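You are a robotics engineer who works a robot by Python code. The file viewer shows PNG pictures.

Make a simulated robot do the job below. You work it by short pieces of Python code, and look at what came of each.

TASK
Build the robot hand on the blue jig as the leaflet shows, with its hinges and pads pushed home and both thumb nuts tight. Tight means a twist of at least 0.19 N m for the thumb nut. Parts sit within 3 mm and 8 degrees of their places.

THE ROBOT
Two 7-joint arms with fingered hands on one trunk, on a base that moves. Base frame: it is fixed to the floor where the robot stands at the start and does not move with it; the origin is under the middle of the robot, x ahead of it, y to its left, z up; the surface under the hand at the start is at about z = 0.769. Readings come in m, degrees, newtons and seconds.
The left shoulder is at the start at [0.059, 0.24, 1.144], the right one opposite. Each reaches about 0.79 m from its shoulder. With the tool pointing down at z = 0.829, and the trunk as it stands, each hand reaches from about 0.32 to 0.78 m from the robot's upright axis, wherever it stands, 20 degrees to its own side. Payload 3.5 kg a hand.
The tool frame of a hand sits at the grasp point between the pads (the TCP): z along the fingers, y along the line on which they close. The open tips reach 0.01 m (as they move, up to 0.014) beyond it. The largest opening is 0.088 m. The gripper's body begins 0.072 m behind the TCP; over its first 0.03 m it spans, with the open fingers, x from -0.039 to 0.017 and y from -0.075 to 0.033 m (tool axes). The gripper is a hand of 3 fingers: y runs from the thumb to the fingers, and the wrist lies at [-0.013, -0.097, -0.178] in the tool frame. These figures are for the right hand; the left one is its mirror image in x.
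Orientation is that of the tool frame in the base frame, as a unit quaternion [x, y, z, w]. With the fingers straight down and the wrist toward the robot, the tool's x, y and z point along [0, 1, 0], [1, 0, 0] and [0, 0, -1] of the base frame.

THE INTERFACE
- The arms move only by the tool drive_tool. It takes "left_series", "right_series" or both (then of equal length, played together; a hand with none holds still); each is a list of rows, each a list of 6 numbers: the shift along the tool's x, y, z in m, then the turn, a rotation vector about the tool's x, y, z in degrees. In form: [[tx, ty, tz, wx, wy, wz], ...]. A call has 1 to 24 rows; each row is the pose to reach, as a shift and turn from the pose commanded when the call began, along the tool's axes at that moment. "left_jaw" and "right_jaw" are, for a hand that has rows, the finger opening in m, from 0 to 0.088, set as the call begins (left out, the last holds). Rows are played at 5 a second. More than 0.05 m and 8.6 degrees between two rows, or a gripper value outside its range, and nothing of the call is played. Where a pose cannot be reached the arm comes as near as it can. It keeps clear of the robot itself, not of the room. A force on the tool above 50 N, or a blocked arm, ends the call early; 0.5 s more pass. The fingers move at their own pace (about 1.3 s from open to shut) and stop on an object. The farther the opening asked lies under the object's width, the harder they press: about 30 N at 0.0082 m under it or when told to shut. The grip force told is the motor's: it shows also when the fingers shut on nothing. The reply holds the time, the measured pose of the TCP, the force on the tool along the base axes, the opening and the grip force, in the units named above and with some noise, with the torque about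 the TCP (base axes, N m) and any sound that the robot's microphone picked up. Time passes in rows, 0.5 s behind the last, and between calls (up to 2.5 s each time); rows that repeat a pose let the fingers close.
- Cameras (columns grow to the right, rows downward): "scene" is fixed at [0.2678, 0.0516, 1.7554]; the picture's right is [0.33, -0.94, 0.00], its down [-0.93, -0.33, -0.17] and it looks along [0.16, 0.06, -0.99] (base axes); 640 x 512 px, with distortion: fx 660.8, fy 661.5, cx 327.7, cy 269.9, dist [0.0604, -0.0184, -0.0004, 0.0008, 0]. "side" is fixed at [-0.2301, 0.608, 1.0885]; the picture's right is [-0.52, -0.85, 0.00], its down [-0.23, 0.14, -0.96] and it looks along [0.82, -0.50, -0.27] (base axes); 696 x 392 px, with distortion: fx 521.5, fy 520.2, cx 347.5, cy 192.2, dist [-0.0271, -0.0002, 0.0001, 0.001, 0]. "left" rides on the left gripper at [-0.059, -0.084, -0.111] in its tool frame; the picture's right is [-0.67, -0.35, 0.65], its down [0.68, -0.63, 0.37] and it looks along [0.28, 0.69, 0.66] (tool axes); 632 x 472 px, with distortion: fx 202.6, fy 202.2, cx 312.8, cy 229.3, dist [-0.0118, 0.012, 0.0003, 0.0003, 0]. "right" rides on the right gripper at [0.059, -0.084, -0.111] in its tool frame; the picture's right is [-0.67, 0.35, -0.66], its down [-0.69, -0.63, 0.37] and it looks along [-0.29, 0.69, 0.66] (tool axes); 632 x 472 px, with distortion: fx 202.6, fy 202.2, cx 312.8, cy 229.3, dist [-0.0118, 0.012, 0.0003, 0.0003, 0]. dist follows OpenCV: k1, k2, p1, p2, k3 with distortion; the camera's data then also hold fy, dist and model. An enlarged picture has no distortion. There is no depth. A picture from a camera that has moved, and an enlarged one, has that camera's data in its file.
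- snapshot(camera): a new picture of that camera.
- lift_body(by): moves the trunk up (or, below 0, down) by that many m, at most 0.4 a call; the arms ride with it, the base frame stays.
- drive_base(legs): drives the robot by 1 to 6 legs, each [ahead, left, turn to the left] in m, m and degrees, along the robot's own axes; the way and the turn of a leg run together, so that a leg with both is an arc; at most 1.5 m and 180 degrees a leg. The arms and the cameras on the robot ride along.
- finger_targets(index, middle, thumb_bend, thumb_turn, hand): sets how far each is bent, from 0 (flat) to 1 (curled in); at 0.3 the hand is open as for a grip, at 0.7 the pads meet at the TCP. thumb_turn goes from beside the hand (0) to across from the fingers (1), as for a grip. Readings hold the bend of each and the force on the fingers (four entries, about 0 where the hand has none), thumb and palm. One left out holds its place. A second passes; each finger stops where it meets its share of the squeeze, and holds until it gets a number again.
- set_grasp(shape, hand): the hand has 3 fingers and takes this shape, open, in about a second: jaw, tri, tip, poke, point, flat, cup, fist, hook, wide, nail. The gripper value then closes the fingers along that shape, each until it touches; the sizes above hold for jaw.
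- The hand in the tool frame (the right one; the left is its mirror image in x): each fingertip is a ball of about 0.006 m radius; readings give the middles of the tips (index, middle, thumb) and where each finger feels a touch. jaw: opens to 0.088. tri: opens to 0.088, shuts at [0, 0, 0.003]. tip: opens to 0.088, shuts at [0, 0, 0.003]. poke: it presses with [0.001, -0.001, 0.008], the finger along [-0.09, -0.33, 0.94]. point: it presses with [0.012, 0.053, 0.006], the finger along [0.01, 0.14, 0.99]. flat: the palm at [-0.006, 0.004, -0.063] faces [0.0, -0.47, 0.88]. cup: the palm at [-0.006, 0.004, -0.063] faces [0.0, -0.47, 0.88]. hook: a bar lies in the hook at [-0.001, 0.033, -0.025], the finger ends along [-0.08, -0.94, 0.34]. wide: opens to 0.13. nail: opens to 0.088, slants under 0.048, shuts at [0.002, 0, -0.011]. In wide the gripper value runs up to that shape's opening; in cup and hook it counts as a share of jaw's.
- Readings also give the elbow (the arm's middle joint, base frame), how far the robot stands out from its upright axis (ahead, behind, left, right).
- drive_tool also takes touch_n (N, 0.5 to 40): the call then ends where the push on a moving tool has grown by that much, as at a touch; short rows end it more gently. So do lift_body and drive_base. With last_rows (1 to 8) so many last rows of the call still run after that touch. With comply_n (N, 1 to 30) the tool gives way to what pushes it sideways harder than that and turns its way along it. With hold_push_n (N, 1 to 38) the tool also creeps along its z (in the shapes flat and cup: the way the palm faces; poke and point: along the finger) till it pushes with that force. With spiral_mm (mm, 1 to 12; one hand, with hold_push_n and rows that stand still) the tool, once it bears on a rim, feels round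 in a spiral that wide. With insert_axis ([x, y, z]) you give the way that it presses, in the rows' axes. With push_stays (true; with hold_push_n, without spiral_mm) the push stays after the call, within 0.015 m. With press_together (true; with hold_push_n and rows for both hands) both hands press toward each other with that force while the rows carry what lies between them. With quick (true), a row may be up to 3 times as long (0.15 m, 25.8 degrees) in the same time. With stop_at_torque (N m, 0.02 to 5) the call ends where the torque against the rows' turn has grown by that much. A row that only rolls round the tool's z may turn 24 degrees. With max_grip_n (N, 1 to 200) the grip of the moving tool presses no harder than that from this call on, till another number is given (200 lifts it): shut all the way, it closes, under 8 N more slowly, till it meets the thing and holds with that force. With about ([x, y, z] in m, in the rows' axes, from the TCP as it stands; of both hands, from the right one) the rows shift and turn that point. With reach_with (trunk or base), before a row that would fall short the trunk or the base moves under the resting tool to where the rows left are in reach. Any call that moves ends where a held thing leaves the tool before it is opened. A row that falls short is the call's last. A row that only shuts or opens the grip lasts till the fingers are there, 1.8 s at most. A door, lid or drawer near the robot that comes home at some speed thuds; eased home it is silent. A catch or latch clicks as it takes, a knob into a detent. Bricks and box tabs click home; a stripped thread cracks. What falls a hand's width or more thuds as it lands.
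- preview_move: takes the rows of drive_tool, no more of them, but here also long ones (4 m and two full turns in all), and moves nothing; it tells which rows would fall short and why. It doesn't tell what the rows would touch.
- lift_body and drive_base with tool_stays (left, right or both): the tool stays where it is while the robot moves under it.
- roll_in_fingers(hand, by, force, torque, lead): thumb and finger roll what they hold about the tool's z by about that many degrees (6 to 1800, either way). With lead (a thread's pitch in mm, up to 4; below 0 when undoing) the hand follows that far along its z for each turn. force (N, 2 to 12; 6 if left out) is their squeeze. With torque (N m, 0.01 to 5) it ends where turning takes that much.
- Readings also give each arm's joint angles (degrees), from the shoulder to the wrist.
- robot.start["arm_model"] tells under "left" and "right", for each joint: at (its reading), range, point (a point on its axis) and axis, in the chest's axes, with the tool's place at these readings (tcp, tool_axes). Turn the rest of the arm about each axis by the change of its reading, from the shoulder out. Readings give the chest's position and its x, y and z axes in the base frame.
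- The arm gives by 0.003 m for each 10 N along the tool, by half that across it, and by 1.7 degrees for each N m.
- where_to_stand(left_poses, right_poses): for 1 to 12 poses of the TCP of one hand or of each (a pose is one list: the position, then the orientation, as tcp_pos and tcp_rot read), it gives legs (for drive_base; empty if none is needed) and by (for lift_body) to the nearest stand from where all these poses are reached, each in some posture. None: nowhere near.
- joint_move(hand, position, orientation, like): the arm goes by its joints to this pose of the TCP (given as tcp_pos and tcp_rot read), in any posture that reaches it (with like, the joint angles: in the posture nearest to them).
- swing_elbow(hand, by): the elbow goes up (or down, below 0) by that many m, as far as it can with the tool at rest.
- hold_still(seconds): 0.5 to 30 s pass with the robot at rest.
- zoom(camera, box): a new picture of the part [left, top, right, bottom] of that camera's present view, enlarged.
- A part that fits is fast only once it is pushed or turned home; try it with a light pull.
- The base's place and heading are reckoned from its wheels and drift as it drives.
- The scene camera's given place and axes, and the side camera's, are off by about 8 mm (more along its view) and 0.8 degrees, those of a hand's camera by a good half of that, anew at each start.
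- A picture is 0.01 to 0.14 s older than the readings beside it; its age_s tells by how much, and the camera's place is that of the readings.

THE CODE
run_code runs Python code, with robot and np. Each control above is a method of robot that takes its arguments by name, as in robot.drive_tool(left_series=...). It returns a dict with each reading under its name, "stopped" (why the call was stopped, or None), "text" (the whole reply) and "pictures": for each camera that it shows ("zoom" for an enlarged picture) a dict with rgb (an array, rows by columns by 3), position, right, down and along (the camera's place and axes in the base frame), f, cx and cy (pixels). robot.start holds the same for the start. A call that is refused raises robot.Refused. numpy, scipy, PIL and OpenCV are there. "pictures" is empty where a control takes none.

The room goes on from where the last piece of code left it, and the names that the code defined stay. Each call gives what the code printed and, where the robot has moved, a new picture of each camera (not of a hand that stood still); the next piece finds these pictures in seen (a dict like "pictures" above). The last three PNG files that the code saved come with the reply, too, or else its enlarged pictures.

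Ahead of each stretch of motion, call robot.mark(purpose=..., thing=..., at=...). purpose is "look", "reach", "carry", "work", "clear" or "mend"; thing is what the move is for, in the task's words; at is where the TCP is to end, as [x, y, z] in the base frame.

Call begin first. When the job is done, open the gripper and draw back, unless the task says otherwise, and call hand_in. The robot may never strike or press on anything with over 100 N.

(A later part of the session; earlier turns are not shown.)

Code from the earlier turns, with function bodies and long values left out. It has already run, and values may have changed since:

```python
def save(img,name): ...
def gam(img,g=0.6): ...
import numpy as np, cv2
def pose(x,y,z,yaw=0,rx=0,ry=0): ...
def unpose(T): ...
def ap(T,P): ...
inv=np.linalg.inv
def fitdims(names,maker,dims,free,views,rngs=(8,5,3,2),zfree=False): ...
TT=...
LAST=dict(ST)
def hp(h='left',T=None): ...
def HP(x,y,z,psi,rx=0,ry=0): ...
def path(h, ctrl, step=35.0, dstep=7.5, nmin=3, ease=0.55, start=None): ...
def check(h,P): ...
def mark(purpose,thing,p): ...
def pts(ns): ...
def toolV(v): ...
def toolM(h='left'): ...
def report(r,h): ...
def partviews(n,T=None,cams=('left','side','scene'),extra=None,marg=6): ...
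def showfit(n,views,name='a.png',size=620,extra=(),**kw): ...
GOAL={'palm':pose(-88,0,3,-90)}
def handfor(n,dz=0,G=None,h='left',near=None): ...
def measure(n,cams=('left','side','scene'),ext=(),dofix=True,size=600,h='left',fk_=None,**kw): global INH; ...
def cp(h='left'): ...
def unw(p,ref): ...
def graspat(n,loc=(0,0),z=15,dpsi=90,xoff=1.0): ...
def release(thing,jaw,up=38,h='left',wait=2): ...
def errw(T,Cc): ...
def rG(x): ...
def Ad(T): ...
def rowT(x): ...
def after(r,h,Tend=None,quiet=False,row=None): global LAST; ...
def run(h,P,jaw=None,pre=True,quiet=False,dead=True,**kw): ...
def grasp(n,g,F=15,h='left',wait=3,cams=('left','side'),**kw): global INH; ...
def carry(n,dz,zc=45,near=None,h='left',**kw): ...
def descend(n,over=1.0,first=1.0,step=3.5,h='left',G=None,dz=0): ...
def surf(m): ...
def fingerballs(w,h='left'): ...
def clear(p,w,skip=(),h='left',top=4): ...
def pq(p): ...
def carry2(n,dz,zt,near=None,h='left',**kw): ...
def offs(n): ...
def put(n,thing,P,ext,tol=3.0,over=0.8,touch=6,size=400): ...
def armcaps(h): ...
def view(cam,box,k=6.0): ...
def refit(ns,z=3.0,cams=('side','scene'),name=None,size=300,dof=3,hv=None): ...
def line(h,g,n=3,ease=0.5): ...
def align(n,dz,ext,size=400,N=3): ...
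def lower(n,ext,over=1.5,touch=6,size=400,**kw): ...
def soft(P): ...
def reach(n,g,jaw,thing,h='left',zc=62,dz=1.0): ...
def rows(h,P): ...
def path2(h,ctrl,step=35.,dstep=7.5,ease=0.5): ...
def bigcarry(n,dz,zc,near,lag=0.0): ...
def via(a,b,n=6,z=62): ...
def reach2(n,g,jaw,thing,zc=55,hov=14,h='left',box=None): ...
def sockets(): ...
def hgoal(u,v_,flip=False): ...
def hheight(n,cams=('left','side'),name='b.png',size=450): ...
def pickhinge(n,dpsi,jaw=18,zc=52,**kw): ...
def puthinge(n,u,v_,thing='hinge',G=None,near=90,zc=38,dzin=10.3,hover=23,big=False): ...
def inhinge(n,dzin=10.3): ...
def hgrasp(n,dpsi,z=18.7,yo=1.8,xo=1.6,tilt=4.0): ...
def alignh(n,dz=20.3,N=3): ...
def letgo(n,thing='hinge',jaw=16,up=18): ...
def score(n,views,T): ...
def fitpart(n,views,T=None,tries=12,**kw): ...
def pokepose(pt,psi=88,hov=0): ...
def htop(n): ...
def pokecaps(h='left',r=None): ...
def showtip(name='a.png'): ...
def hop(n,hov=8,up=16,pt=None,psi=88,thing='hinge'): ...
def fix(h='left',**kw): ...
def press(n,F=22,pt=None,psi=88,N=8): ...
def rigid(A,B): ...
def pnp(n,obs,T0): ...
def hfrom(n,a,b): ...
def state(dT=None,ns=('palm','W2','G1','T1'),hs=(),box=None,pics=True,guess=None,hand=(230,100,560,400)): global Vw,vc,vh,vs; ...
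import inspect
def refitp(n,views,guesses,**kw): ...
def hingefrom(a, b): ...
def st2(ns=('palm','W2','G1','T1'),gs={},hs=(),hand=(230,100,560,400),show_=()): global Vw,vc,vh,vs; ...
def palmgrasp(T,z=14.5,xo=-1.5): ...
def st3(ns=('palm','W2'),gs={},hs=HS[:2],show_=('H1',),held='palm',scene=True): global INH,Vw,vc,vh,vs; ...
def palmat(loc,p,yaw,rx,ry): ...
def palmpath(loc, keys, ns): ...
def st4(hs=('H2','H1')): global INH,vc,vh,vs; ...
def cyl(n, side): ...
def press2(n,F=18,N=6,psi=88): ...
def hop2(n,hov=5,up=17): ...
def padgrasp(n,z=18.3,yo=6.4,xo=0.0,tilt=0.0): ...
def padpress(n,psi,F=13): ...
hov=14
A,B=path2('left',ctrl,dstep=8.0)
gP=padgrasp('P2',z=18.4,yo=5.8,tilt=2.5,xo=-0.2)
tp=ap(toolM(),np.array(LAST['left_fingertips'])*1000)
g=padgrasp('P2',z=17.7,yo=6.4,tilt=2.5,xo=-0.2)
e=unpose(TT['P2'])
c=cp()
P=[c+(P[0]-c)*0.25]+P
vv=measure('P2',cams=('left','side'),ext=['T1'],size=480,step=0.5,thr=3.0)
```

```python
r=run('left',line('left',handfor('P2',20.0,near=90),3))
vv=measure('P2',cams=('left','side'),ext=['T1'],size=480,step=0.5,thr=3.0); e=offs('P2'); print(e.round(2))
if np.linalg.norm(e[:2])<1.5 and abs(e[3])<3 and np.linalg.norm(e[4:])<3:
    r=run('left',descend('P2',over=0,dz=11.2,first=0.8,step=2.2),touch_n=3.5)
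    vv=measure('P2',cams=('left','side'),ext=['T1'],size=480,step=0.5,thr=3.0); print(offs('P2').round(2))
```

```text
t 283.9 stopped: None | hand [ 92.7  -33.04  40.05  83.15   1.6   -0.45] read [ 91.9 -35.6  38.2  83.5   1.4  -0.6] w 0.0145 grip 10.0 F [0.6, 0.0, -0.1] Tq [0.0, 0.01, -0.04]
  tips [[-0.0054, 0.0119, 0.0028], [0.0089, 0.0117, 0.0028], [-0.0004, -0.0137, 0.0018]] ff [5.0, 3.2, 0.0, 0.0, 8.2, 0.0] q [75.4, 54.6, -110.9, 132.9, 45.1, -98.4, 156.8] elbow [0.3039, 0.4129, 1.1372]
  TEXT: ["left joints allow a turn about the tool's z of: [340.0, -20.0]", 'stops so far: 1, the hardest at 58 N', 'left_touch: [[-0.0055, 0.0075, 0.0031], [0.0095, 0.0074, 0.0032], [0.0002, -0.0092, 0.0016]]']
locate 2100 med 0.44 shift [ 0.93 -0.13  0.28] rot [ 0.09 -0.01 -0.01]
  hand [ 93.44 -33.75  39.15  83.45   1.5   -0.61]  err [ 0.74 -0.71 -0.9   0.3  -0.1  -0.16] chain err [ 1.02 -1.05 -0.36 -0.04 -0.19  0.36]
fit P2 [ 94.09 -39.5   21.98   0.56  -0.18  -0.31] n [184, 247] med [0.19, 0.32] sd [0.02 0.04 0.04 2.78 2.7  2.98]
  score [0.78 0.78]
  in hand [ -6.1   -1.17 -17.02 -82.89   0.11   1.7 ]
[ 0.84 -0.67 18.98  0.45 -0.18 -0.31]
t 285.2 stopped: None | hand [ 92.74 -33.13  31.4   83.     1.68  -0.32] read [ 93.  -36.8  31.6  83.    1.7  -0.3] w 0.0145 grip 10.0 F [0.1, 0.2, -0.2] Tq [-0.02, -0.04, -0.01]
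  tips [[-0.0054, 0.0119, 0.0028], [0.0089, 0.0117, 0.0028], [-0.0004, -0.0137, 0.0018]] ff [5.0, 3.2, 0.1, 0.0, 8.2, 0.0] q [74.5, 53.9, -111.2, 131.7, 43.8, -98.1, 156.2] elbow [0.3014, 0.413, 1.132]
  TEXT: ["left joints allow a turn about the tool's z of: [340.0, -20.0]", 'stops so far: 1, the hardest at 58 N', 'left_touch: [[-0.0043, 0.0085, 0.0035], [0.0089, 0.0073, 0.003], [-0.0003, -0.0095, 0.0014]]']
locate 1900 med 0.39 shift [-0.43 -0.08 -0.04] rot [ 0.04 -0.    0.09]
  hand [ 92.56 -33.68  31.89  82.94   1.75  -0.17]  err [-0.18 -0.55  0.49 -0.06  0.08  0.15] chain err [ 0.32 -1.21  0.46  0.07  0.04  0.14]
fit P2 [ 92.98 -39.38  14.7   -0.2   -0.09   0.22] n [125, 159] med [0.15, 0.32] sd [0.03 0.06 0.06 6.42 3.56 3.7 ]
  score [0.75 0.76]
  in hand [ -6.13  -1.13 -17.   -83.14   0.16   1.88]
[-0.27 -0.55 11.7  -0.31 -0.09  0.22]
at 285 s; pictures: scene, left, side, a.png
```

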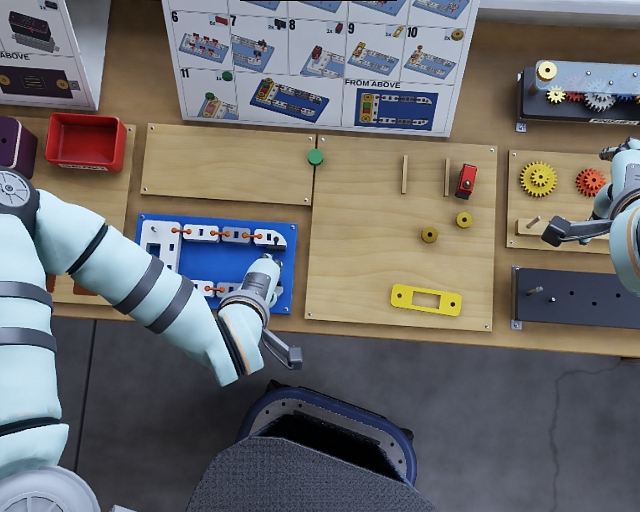

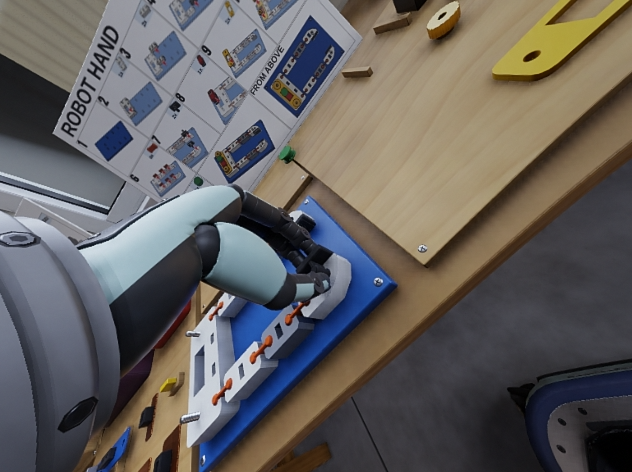

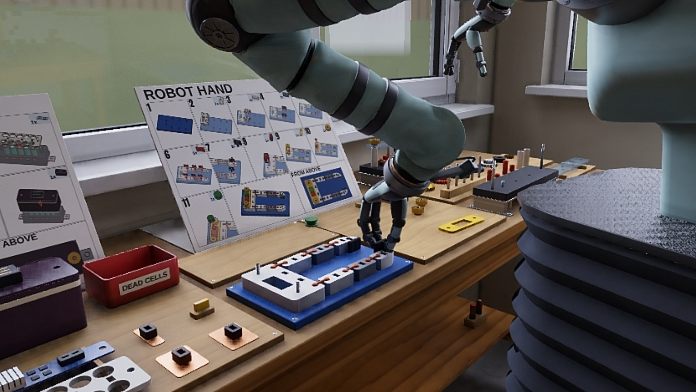

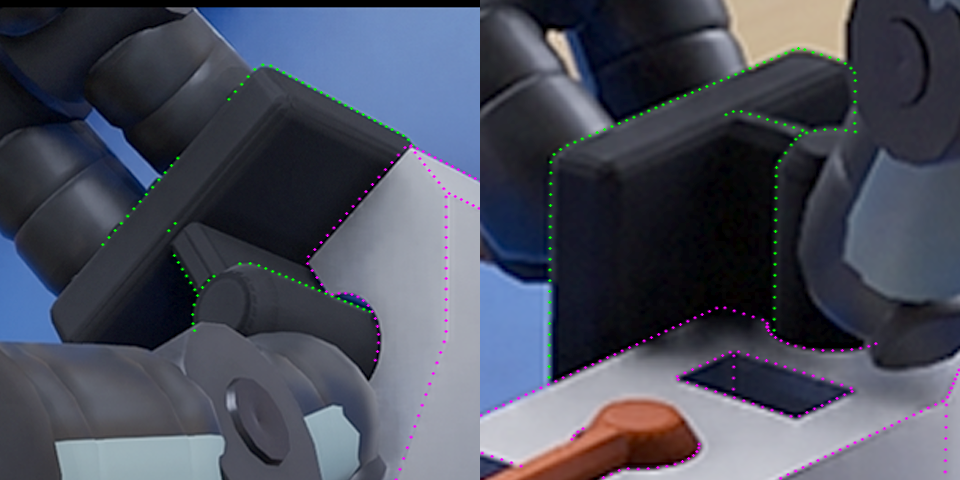

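```python
release('pad',26,up=15); fix(held='P2')
TT['T1']=fitpart('T1',partviews('T1',cams=('left','side')),dof=3,rngs=(7,4,3,2)); GOAL['P2']=TT['T1']@pose(11,3,0,0)
vv=hheight('P2',size=450); e=offs('P2')
def padpress(n,psi,F=14):
    c0=ap(TT[n],[0,6.0,0]); g=np.array([c0[0],c0[1],32.0,psi,0,0]); Y=HP(*g)[:3,1]; g[4:]=3.5*np.array([Y[1],-Y[0]]); c=cp(); g=unw(g,c[3])
    mark('work','pad',g-[0,0,2,0,0,0])
    P=[np.r_[(c[:2]+g[:2])/2,c[2]-3,(c[3:]+g[3:])/2]]+[np.r_[g[:2],z,g[3:]] for z in (39.5,35.5,32.8,30.8,29,27.4,25.8,24.4)]
    r=run('left',P,jaw=1,touch_n=F); fix()
    print(ap(inv(TT[n])@toolM(),np.array(LAST['left_fingertips'])*1000).round(1))
    vv=partviews(n,cams=('left','side'),marg=10); showfit(n,vv,'a.png',480,marg=1.8,g=0.55)
if abs(e[2])<1 and np.linalg.norm(e[:2])<1.2: padpress('P2',87)
```

```text
t 287.4 stopped: None | hand [ 92.61 -33.52  46.74  82.95   1.73  -0.21] read [ 92.2 -36.6  46.4  83.    1.7  -0.3] w 0.0263 grip 0.1 F [0.4, -0.2, 0.2] Tq [0.02, -0.03, -0.05]
  tips [[-0.0051, 0.0194, 0.0037], [0.0089, 0.0194, 0.0028], [0.0007, -0.0203, 0.0026]] ff [0.0, 0.0, 0.0, 0.0, 0.0, 0.1] q [75.8, 55.4, -110.2, 134.1, 46.0, -99.3, 155.9] elbow [0.3012, 0.4149, 1.1395]
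  TEXT: ["left joints allow a turn about the tool's z of: [340.0, -20.0]", 'stops so far: 1, the hardest at 58 N']
locate 2253 med 0.4 shift [-0.03 -0.2  -1.64] rot [0.07 0.04 0.01]
  hand [ 92.41 -34.2   44.9   82.91   1.75  -0.23]  err [-0.2  -0.68 -1.84 -0.05  0.02 -0.02] chain err [ 0.09 -1.53 -1.59  0.06 -0.03  0.09]
fit T1 [ 82.09 -42.08   3.    -1.63   0.     0.  ] n [277, 403] med [0.36, 0.3] sd [0.02 0.02 1.44]
  score [0.78 0.78]
fit P2 [ 93.53 -39.51   3.17   0.8   -0.65   0.09] n [129, 123] med [0.18, 0.33] sd [0.03 0.06 0.06 7.71 3.26 3.19]
  score [0.68 0.83]
  offset [ 0.36 -0.12  0.17  2.42 -0.65  0.09]
t 289.6 stopped: stopped in row 9 (left hand): the force on the tool changed by as much as was asked; the commanded pose now lies on the row's line, as far along as the tool got | hand [ 93.06 -33.76  30.5   86.9    3.31  -0.18] read [ 92.9 -36.2  32.   87.    3.3  -0.2] w 0.0004 grip 4.9 F [-1.1, -0.2, 1.5] Tq [0.0, 0.01, -0.01]
  tips [[-0.0048, 0.0035, 0.0024], [0.0087, 0.0009, 0.0034], [0.0, -0.0061, 0.0013]] ff [0.0, 0.1, 0.0, 0.0, 3.5, 0.0] q [65.0, 54.2, -101.0, 131.6, 46.2, -107.0, 155.7] elbow [0.2841, 0.4211, 1.097]
  TEXT: ["left joints allow a turn about the tool's z of: [340.0, -70.0]", 'stops so far: 1, the hardest at 58 N', "stopped in row 9 (left hand): the force on the tool changed by as much as was asked; the commanded pose now lies on the row's line, as far along as the tool got", 'left_touch: [-, -, [-0.0007, -0.0047, 0.0061]]']
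locate 1893 med 0.46 shift [0.39 0.01 0.38] rot [0.04 0.01 0.08]
  hand [ 93.85 -33.24  31.93  86.95   3.3   -0.21]  err [ 0.79  0.52  1.44  0.05 -0.01 -0.03] chain err [ 0.79  0.52  1.44 -0.01 -0.03  0.05]
[[ 5.4  9.3 26.7]
 [-8.2  7.7 25.5]
 [-0.  -0.  27.1]]
at 290 s; pictures: scene, left, side, b.png, a.png
```

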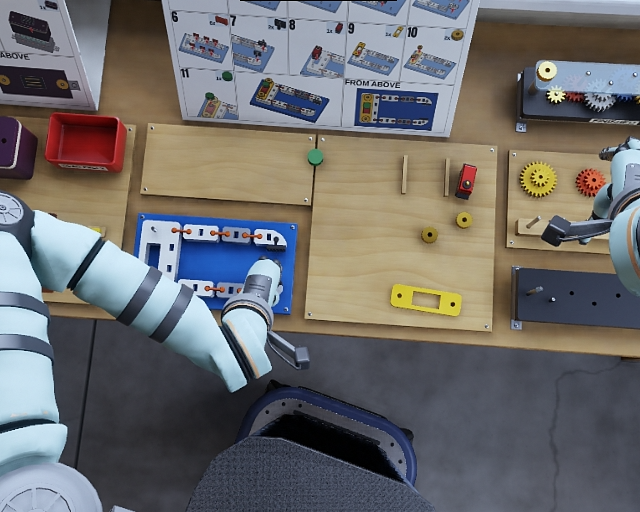

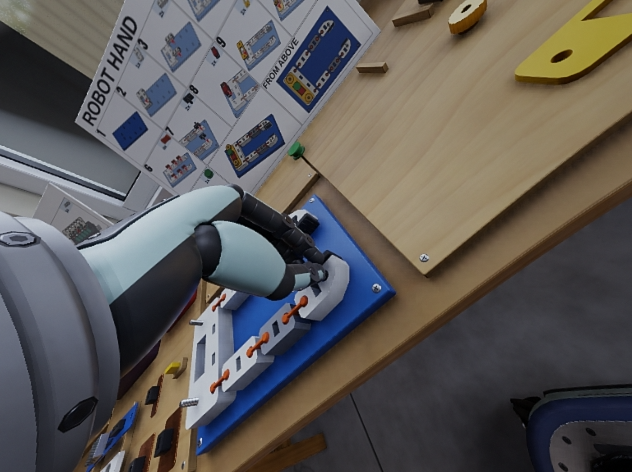

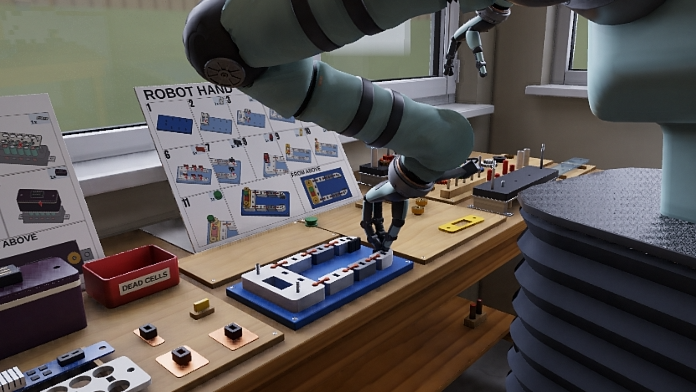

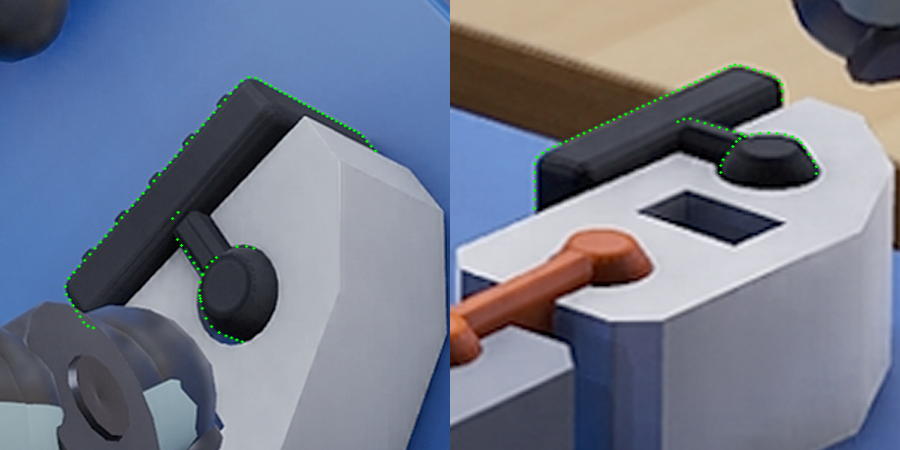

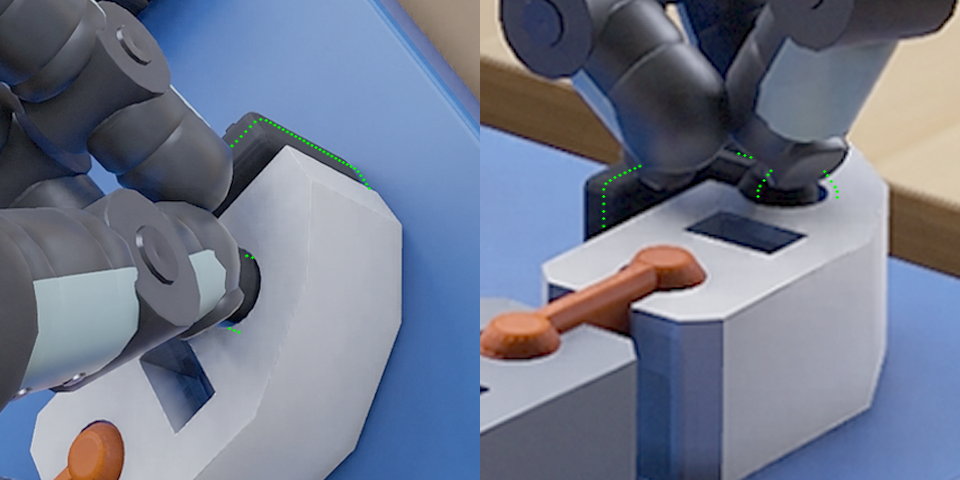

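```python
TT['P2']=pose(93.25,-39.0,3,1.0)
vv=partviews('servo',cams=('side','scene','left'),marg=8)
TT['servo']=fitpart('servo',vv[:2],dof=3,rngs=(5,3,2)); showfit('servo',vv[:2],'a.png',600,marg=1.4)
GOAL['servo']=TT['palm']@pose(0,0,0,180); print('palm',unpose(TT['palm']).round(2),unpose(GOAL['servo']).round(2))
def servograsp(z=33.3,yo=0.9,xo=2.0,tilt=1.5):
    g=graspat('servo',loc=(-yo,0),z=z,dpsi=180,xoff=xo); Y=HP(*g)[:3,1]; g[4:]=tilt*np.array([Y[1],-Y[0]]); return g
gS=servograsp(); print(gS.round(1),clear(gS,52),clear(gS,40))
INH=inv(HP(*gS))@TT['servo']; gg=handfor('servo',0,near=-90); print(gg.round(1))
for w in (35,40,43,46): print(w,clear(gg,w,skip=('servo',),top=2))
c=cp(); print(check('left',[c+[0,0,25,0,0,0],gS+[0,0,45,0,0,0],gS+[0,0,14,0,0,0],gS,gS+[0,0,45,0,0,0]]+via(gS,gg+[0,0,22,0,0,0],8,z=90)+[gg]))
print(robot.preview_move(left_series=rows('left',[c+[0,0,25,0,0,0],gS+[0,0,45,0,0,0],gS]))['text'])
```

```text
fit servo [ 373.06  148.21    0.   -100.02    0.      0.  ] n [492] med [0.25] sd [0.03 0.02 1.3 ]
  score [0.77]
palm [-87.93   0.32   2.99 -89.98   0.01  -0.01] [-87.93   0.32   2.99  90.02   0.01  -0.01]
[375.2 148.7  33.3  80.    1.5  -0.3] [(3.6, 'servo'), (14.9, 'N2'), (24.0, 'rail2'), (53.5, 'N1')] [(-0.9, 'servo'), (19.2, 'N2'), (23.4, 'rail2'), (56.2, 'N1')]
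[-89.9  -0.6  36.3 -90.   -1.5  -0. ]
35 [(3.5, 'palm'), (20.0, 'H2')]
40 [(2.7, 'palm'), (18.7, 'H2')]
43 [(1.5, 'palm'), (18.0, 'H2')]
46 [(0.4, 'palm'), (17.3, 'H2')]
every row is in reach
every row is in reach
left fingertips at the last pose, as now bent (base frame): [[0.621, -0.048, 0.801], [0.618, -0.035, 0.8], [0.612, -0.044, 0.801]]
at 290 s; pictures: scene, side, a.png
```

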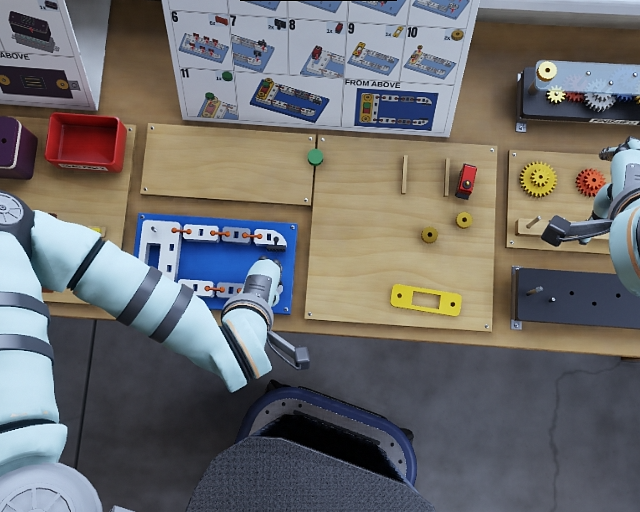

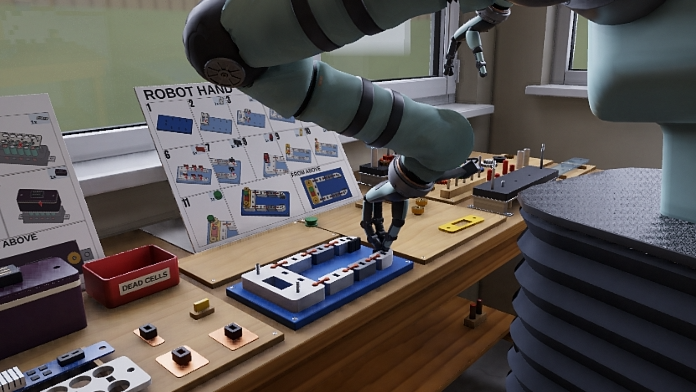

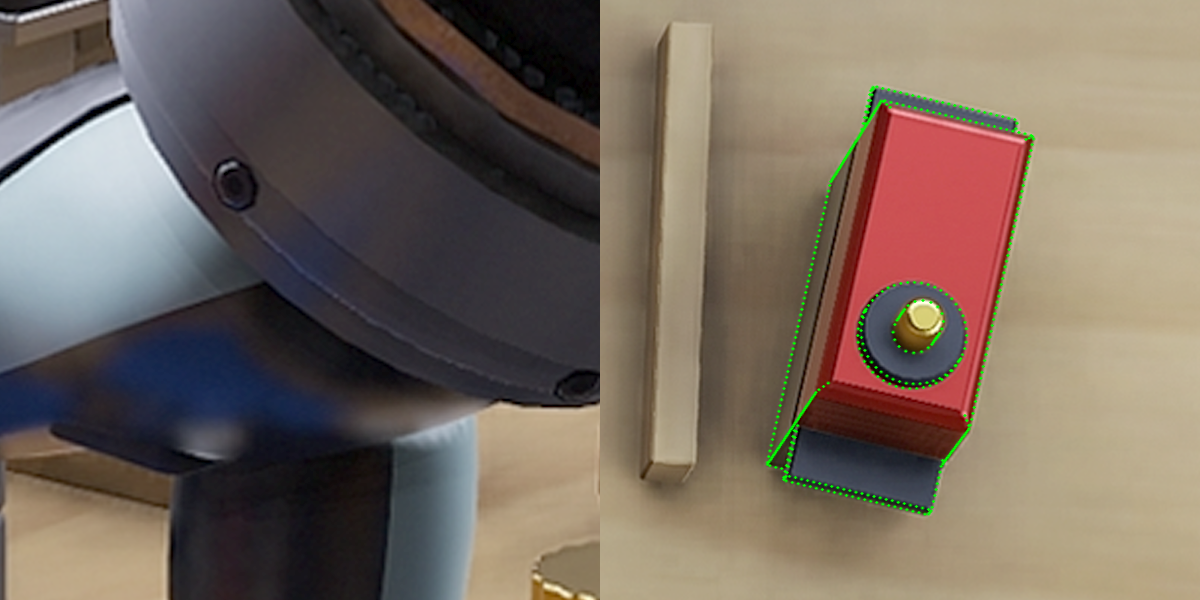

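```python
gS=servograsp(z=33.0); c=cp(); hov=18; g2=gS+[0,0,hov,0,0,0]; zt=72
ctrl=[np.r_[c[:2],58,c[3:]],np.r_[c[:2]*0.75+gS[:2]*0.25,zt+4,c[3]*0.75+gS[3]*0.25,c[4:]*0.7],np.r_[gS[:2]*0.95+c[:2]*0.05,zt+8,gS[3],gS[4:]],np.r_[gS[:2],g2[2]+16,gS[3:]],np.r_[gS[:2],g2[2]+7,gS[3:]],g2]
P=soft(path('left',ctrl,start=c)); P=[c+[0,0,5,0,0,0]]+P; print(len(P),[clear(p,52)[:1] for p in P[1:]])
mark('reach','servo',gS)
run('left',P,jaw=52); fix()
vv=partviews('servo',cams=('left','side'),marg=10); showfit('servo',vv,'a.png',500,marg=1.7)
```

```text
16 [[(17.1, 'T1')], [(28.5, 'T1')], [(39.1, 'T1')], [(55.2, 'T2')], [(77.3, 'T2')], [(102.7, 'P1')], [(78.2, 'rail1')], [(64.0, 'rail1')], [(59.0, 'N1')], [(47.4, 'servo')], [(34.6, 'servo')], [(31.3, 'servo')], [(19.8, 'servo')], [(13.0, 'servo')], [(10.4, 'servo')]]
t 293.8 stopped: None | hand [375.19 148.75  51.    79.98   1.48  -0.26] read [372.5 144.7  52.4  79.9   1.7  -0.1] w 0.0509 grip 0.1 F [-0.7, -0.5, -0.9] Tq [-0.02, -0.01, 0.0]
  tips [[-0.0052, 0.0324, 0.0023], [0.0087, 0.0319, 0.0036], [-0.0008, -0.033, 0.0021]] ff [0.0, 0.0, 0.0, 0.0, 0.0, 0.0] q [81.4, 7.7, -85.0, 49.0, 61.5, -70.0, 101.3] elbow [0.3479, 0.1753, 1.0928]
  TEXT: ["left joints allow a turn about the tool's z of: [40.0, -20.0]", 'stops so far: 1, the hardest at 58 N']
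locate 979 med 0.56 shift [ 0.83  0.91 -0.06] rot [ 0.13  0.01 -0.07]
  hand [374.28 148.87  51.67  79.86   1.77  -0.12]  err [-0.91  0.12  0.67 -0.12  0.29  0.14] chain err [-0.91  0.12  0.67  0.29  0.14 -0.11]
at 294 s; pictures: scene, left, side, a.png
```

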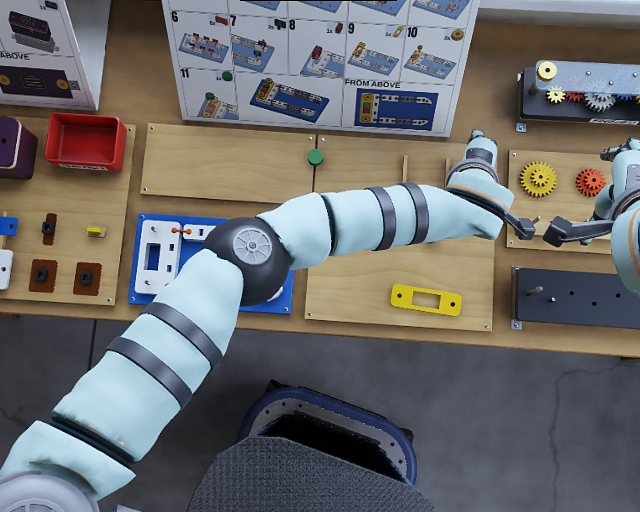

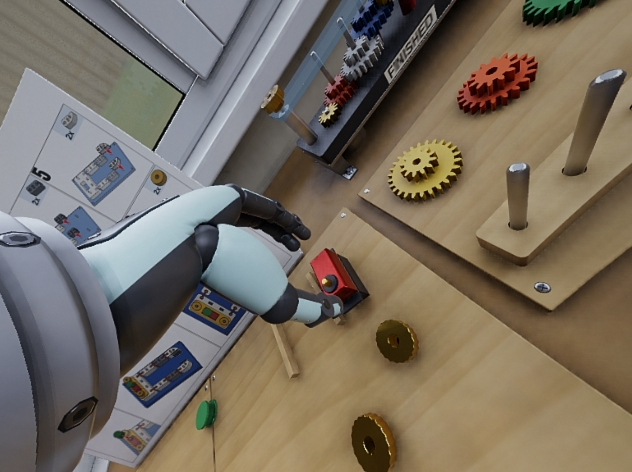

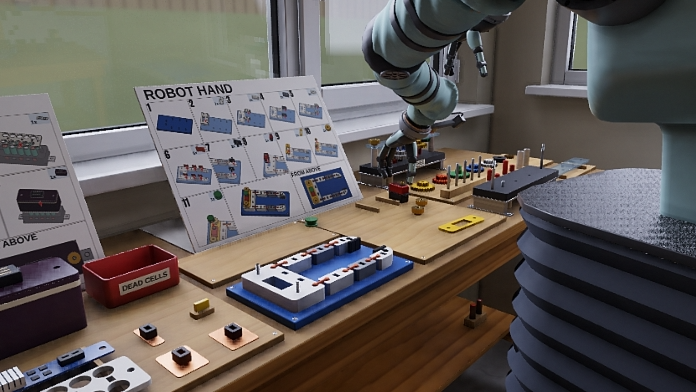

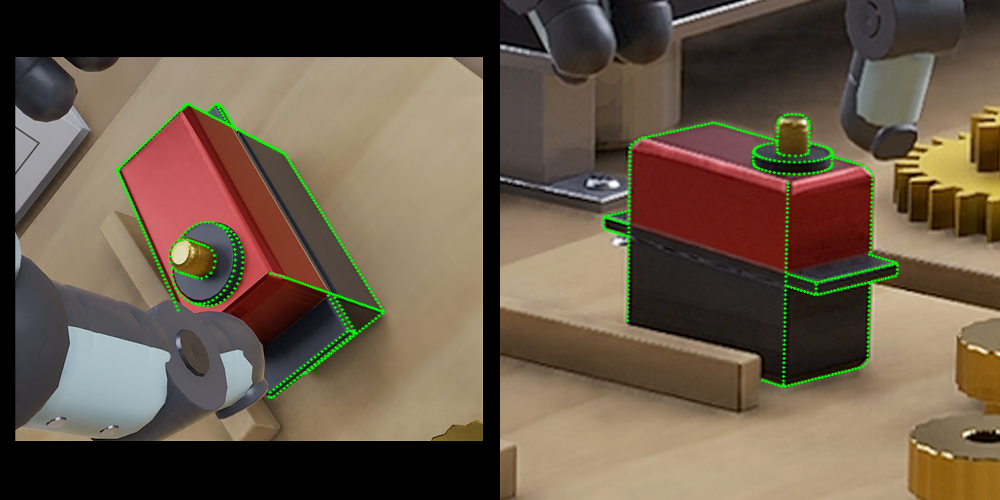

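```python
vn=partviews('N1',cams=('left','side','scene'),extra=pts(['N2']),marg=8)
for n in ('N1','N2'): TT[n]=fitpart(n,vn[:2],dof=3,rngs=(5,3,2),tries=0)
save(gam(vn[0]['rgb'],0.6),'c.png')
run('left',[np.r_[gS[:2],gS[2]+hov*k,gS[3:]] for k in (0.8,0.45,0.14,0)]); fix()
tp=ap(toolM(),np.array(LAST['left_fingertips'])*1000); q=ap(inv(TT['servo']),tp); print(q.round(1))
if np.linalg.norm(hp()[:3]-gS[:3])<2.2:
    r=grasp('servo',gS,F=20,wait=4,rngs=(12,8,5,3,2))
```

```text
fit N1 [323.46  63.6   -0.     1.08   0.     0.  ] n [146, 235] med [0.82, 0.55] sd [ 0.03  0.03 33.92]
  score [0.39 0.74]
fit N2 [374.3   89.98   0.     3.21   0.     0.  ] n [188, 218] med [0.84, 0.48] sd [ 0.03  0.03 32.26]
  score [0.45 0.72]
t 295.1 stopped: None | hand [375.19 148.75  33.    79.98   1.48  -0.26] read [375.4 146.8  33.5  79.9   1.7  -0.1] w 0.0509 grip 0.2 F [-0.1, -0.1, -0.1] Tq [0.03, 0.01, -0.01]
  tips [[-0.0052, 0.0324, 0.0023], [0.0087, 0.0319, 0.0036], [-0.0008, -0.033, 0.0021]] ff [0.0, 0.0, 0.1, 0.0, 0.1, 0.1] q [79.9, 4.8, -85.5, 43.5, 59.9, -66.5, 99.0] elbow [0.336, 0.164, 1.0846]
  TEXT: ["left joints allow a turn about the tool's z of: [40.0, -20.0]", 'stops so far: 1, the hardest at 58 N']
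locate 812 med 0.44 shift [ 0.28  0.8  -0.58] rot [-0.07  0.03  0.11]
  hand [375.64 149.14  32.55  79.81   1.59   0.01]  err [ 0.45  0.4  -0.45 -0.17  0.11  0.27] chain err [ 0.35  0.48 -0.53  0.12  0.3  -0.2 ]
[[-33.8   7.7  31.1]
 [-33.4  -6.2  29.9]
 [ 31.6   3.1  29.5]]
t 296.4 stopped: None | hand [375.19 148.75  33.    79.98   1.48  -0.26] read [374.3 146.5  34.2  80.3   1.6  -0.5] w 0.0346 grip 19.7 F [-0.4, 0.1, -0.2] Tq [0.02, 0.0, 0.02]
  tips [[-0.0048, 0.0223, 0.0029], [0.0094, 0.0236, 0.0028], [-0.0003, -0.0237, 0.0023]] ff [11.1, 6.3, 0.0, 0.0, 17.2, 0.0] q [79.8, 5.4, -85.4, 44.7, 59.6, -67.0, 100.4] elbow [0.338, 0.1676, 1.0817]
  TEXT: ["left joints allow a turn about the tool's z of: [40.0, -20.0]", 'stops so far: 1, the hardest at 58 N', 'left_mean force: [0.03, -0.11, 0.16]', 'left_touch: [[-0.0054, 0.0209, 0.0031], [0.0092, 0.0197, 0.0029], [-0.0003, -0.0199, 0.0018]]']
locate 610 med 0.48 shift [-0.31  0.3  -1.22] rot [ 0.04 -0.18  0.12]
  hand [373.72 149.1   32.66  80.34   1.78  -0.31]  err [-1.46  0.35 -0.34  0.36  0.3  -0.05] chain err [-1.4   0.64 -0.45  0.35  0.07  0.26]
fit servo [372.64 150.47   0.8  -99.09   1.32   0.48] n [298, 399] med [0.31, 0.42] sd [0.03 0.02 0.05 1.51 1.59 0.95]
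  score [0.59 0.67]
  in hand [   0.16    1.3   -31.89 -179.45    0.71    0.59]
at 296 s; pictures: scene, left, side, c.png, b.png
```

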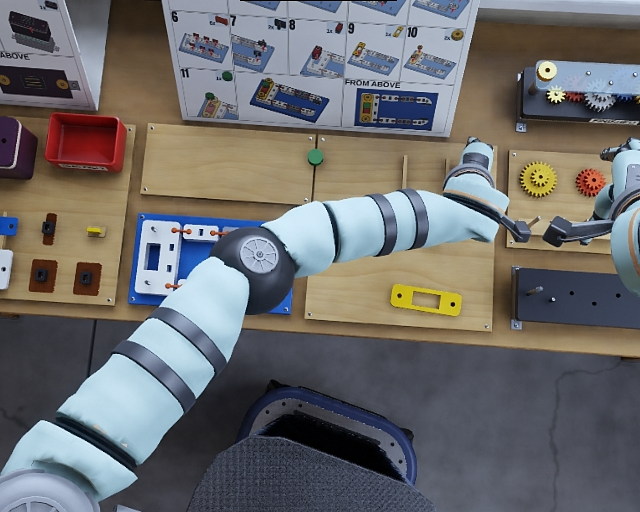

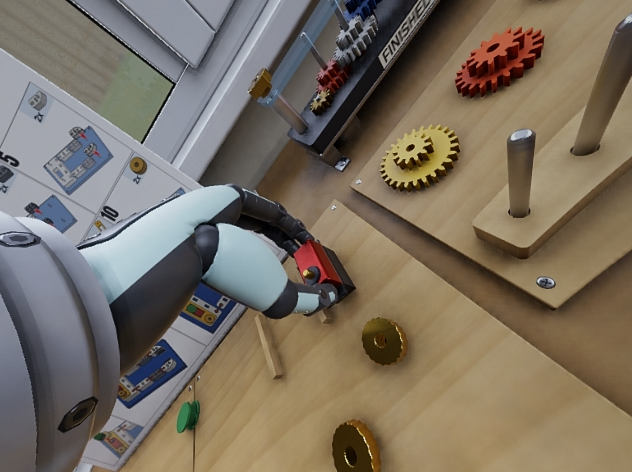

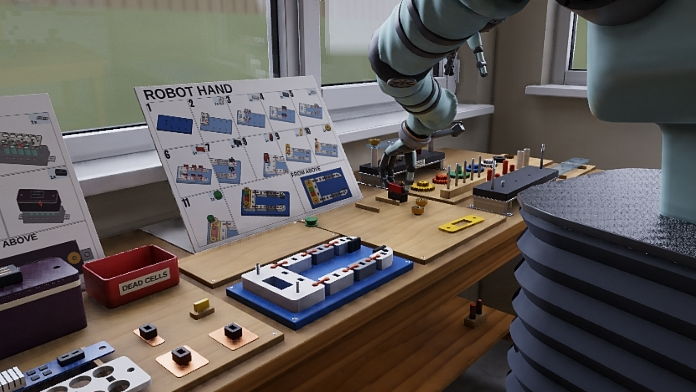

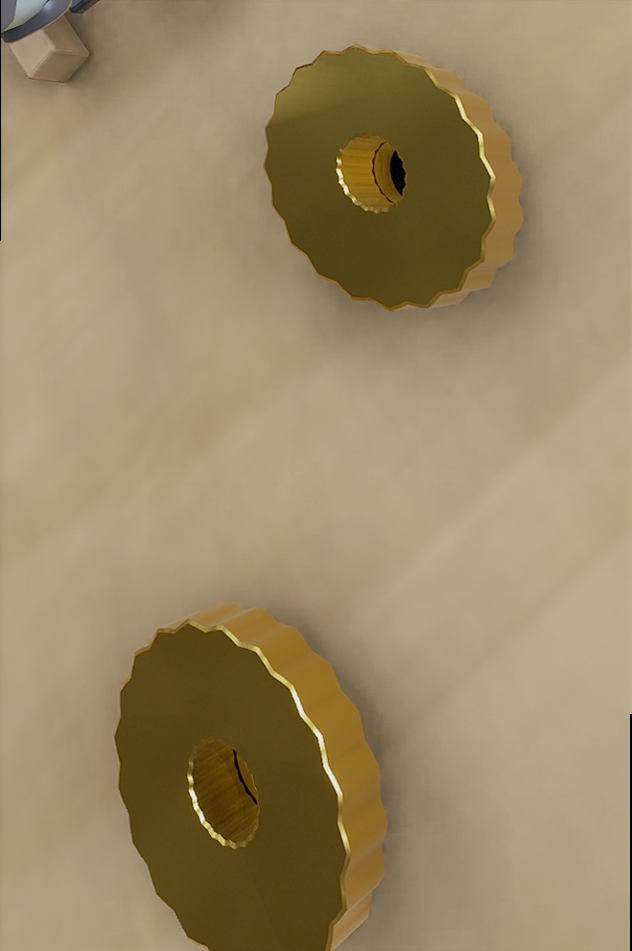

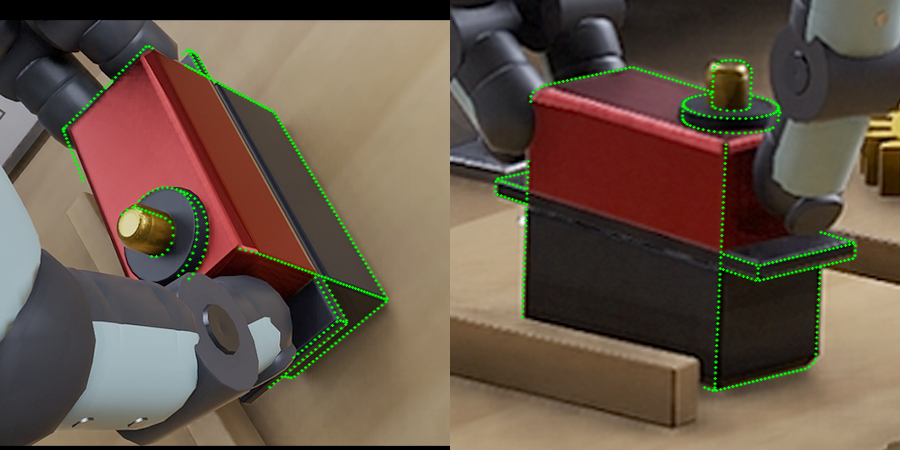

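```python
A,B=bigcarry('servo',23,45,-90); print(len(A),len(B)); print(np.round(A,1)); print(np.round(B,1)[[0,4,8,12,16,18,20,21,22,23]])
print(check('left',A+B[::3]+[B[-1]]))
mark('carry','servo',handfor('servo',0,near=-90))
run('left',A,quiet=True); run('left',B)
vv=measure('servo',cams=('left','side'),ext=['palm'],size=600); print(offs('servo').round(2))
```

```text
3 24
[[373.4 148.8  43.4  80.1   1.7  -0.3]
 [369.5 147.5  57.4  79.1   1.7  -0.3]
 [363.9 145.7  66.4  77.7   1.7  -0.3]]
[[347.6 140.5  78.1  73.7   1.7  -0.3]
 [248.8 108.9  88.3  41.8   1.3  -0.1]
 [160.1  80.5  89.8   9.8   0.8   0.1]
 [ 73.4  52.7  89.7 -22.2   0.3   0.3]
 [-11.2  25.7  88.1 -54.2  -0.2   0.5]
 [-51.6  12.7  85.8 -70.2  -0.5   0.6]
 [-83.    2.7  76.1 -86.2  -0.6   0.7]
 [-88.4   1.   69.9 -90.2  -0.6   0.7]
 [-88.8   0.8  61.4 -90.5  -0.6   0.7]
 [-88.8   0.8  57.9 -90.5  -0.6   0.7]]
every row is in reach
t 303.3 stopped: None | hand [-88.84   0.82  57.89 -90.53  -0.57   0.7 ] read [-89.9  -0.7  55.9 -90.1  -0.8   0.4] w 0.0311 grip 19.9 F [0.6, 0.3, -0.4] Tq [-0.01, 0.01, -0.04]
  tips [[-0.0035, 0.0232, 0.003], [0.01, 0.0232, 0.0033], [-0.0003, -0.0237, 0.0023]] ff [11.8, 8.0, 0.1, 0.0, 19.8, 0.0] q [62.6, 74.1, -83.5, 93.6, 145.5, -104.4, -105.4] elbow [0.2285, 0.4914, 1.1515]
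  TEXT: ["left joints allow a turn about the tool's z of: [120.0, -110.0]", 'stops so far: 1, the hardest at 58 N', 'left_touch: [[-0.0047, 0.0204, 0.004], [0.0106, 0.0195, 0.0037], [0.001, -0.0194, 0.0031]]']
locate 2177 med 0.36 shift [-1.31  2.32  0.21] rot [ 0.01 -0.06  0.05]
  hand [-90.34   2.9   57.17 -90.19  -0.95   0.34]  err [-1.5   2.08 -0.72  0.34 -0.38 -0.35] chain err [-1.5   2.08 -0.72 -0.37 -0.35  0.34]
fit servo [-88.68   2.66  23.8   90.66   0.59   0.5 ] n [320, 435] med [0.38, 0.54] sd [0.02 0.02 0.03 1.4  1.27 0.93]
  score [0.58 0.64]
  in hand [  -0.31    1.86  -33.35 -179.14   -0.16    1.54]
[-0.75  2.33 20.81  0.64  0.58  0.51]
at 303 s; pictures: scene, left, side, a.png
```

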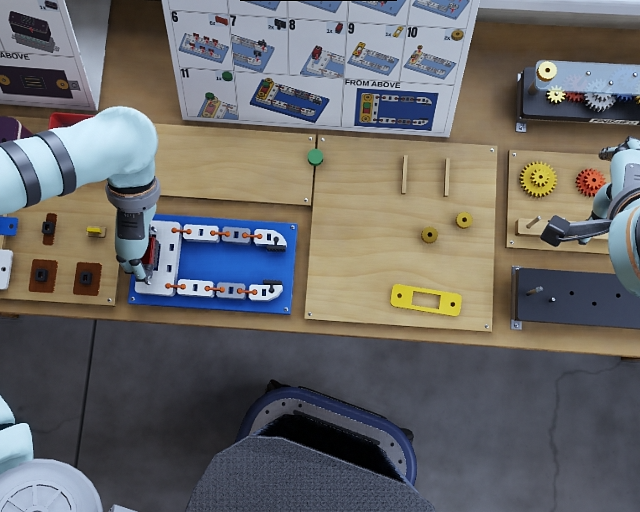

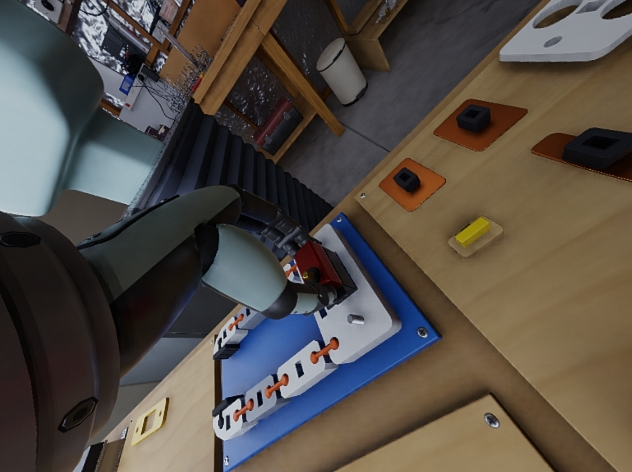

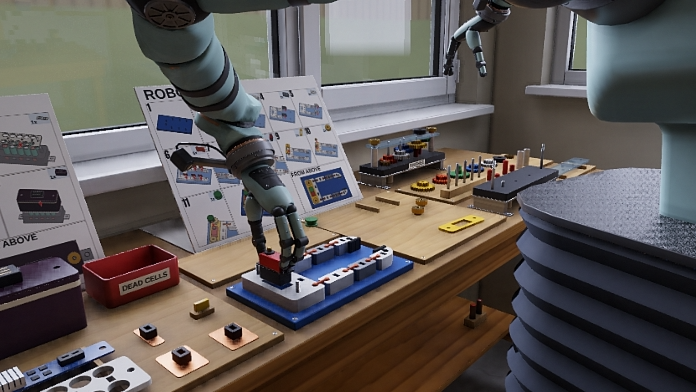

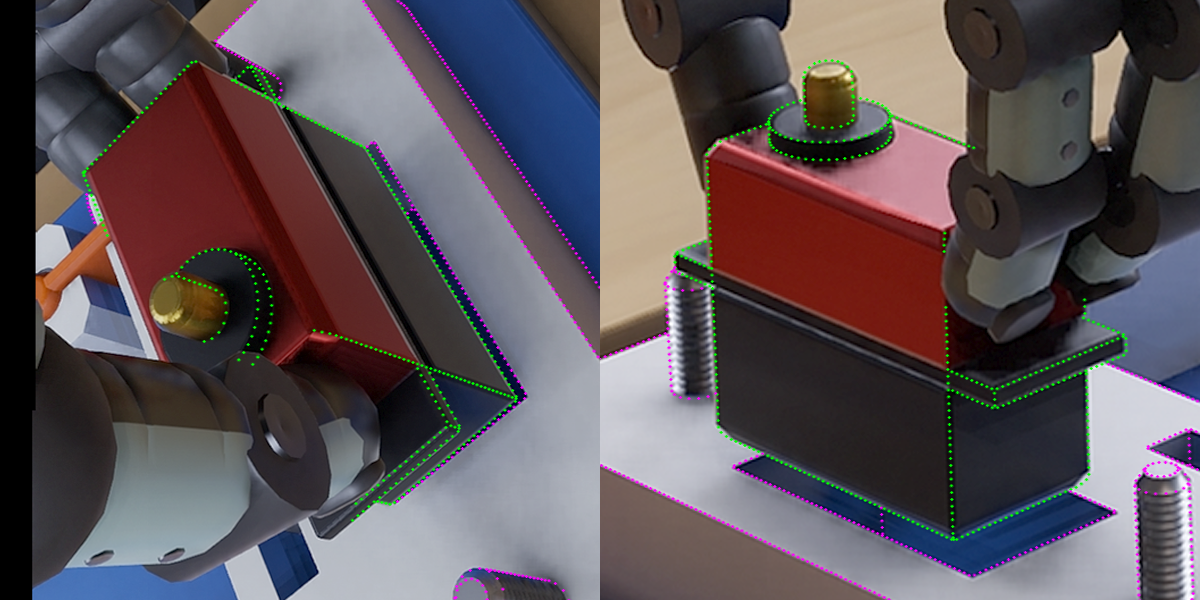

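```python
r=run('left',line('left',handfor('servo',19.8,near=-90),3))
vv=measure('servo',cams=('left','side','scene'),ext=['palm'],size=560); print(offs('servo').round(2))
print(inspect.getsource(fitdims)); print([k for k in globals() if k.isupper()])
```

```text
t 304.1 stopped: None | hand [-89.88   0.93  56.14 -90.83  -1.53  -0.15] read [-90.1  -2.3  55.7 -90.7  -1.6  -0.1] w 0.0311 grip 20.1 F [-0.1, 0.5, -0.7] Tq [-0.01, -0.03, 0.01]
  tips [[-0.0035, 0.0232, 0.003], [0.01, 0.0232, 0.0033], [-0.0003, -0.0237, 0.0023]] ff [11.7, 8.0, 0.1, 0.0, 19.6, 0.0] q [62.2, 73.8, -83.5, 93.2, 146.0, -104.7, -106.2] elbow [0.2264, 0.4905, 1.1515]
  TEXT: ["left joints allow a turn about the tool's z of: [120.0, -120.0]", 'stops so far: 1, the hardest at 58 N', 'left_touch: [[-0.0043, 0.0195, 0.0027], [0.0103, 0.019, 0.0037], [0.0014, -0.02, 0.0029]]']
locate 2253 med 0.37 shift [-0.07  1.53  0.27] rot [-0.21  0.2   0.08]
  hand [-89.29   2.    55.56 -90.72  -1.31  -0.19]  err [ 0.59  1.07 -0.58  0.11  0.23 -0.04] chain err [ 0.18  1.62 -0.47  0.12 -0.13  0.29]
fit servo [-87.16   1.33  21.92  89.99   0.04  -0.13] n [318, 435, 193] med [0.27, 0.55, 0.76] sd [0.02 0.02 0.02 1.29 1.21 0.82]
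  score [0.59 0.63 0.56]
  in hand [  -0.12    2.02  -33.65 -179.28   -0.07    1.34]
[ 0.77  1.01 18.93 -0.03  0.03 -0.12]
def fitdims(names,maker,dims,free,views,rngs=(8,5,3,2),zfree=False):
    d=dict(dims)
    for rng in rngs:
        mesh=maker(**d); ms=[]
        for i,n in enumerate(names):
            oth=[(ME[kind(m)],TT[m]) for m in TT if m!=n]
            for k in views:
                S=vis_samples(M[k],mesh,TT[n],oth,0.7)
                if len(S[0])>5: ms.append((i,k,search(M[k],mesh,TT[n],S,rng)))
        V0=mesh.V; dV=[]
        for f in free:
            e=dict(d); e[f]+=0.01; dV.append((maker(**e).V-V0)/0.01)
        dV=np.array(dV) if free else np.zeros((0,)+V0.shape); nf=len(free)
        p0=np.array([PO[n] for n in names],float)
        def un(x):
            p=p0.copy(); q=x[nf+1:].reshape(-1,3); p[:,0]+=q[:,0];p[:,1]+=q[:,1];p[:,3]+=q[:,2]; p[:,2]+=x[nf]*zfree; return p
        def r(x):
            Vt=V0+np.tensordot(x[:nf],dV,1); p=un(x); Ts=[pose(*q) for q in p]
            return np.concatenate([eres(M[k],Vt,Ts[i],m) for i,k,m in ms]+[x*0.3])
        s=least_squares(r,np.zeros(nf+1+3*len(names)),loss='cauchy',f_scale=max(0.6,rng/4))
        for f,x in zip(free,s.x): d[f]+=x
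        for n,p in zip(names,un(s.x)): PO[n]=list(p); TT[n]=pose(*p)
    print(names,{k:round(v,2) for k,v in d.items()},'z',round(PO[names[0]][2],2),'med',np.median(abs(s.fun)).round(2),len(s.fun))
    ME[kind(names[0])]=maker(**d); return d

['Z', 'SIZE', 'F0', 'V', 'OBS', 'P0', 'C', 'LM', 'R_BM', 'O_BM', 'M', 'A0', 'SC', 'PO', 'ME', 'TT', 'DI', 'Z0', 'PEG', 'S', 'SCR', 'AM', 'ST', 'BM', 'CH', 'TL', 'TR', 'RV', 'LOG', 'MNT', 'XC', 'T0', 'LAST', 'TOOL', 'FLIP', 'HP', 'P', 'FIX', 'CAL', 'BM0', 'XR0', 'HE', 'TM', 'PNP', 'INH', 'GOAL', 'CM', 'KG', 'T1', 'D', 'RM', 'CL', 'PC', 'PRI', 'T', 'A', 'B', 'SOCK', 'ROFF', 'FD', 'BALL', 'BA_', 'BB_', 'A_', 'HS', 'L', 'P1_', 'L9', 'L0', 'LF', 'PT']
at 304 s; pictures: scene, side, a.png
```

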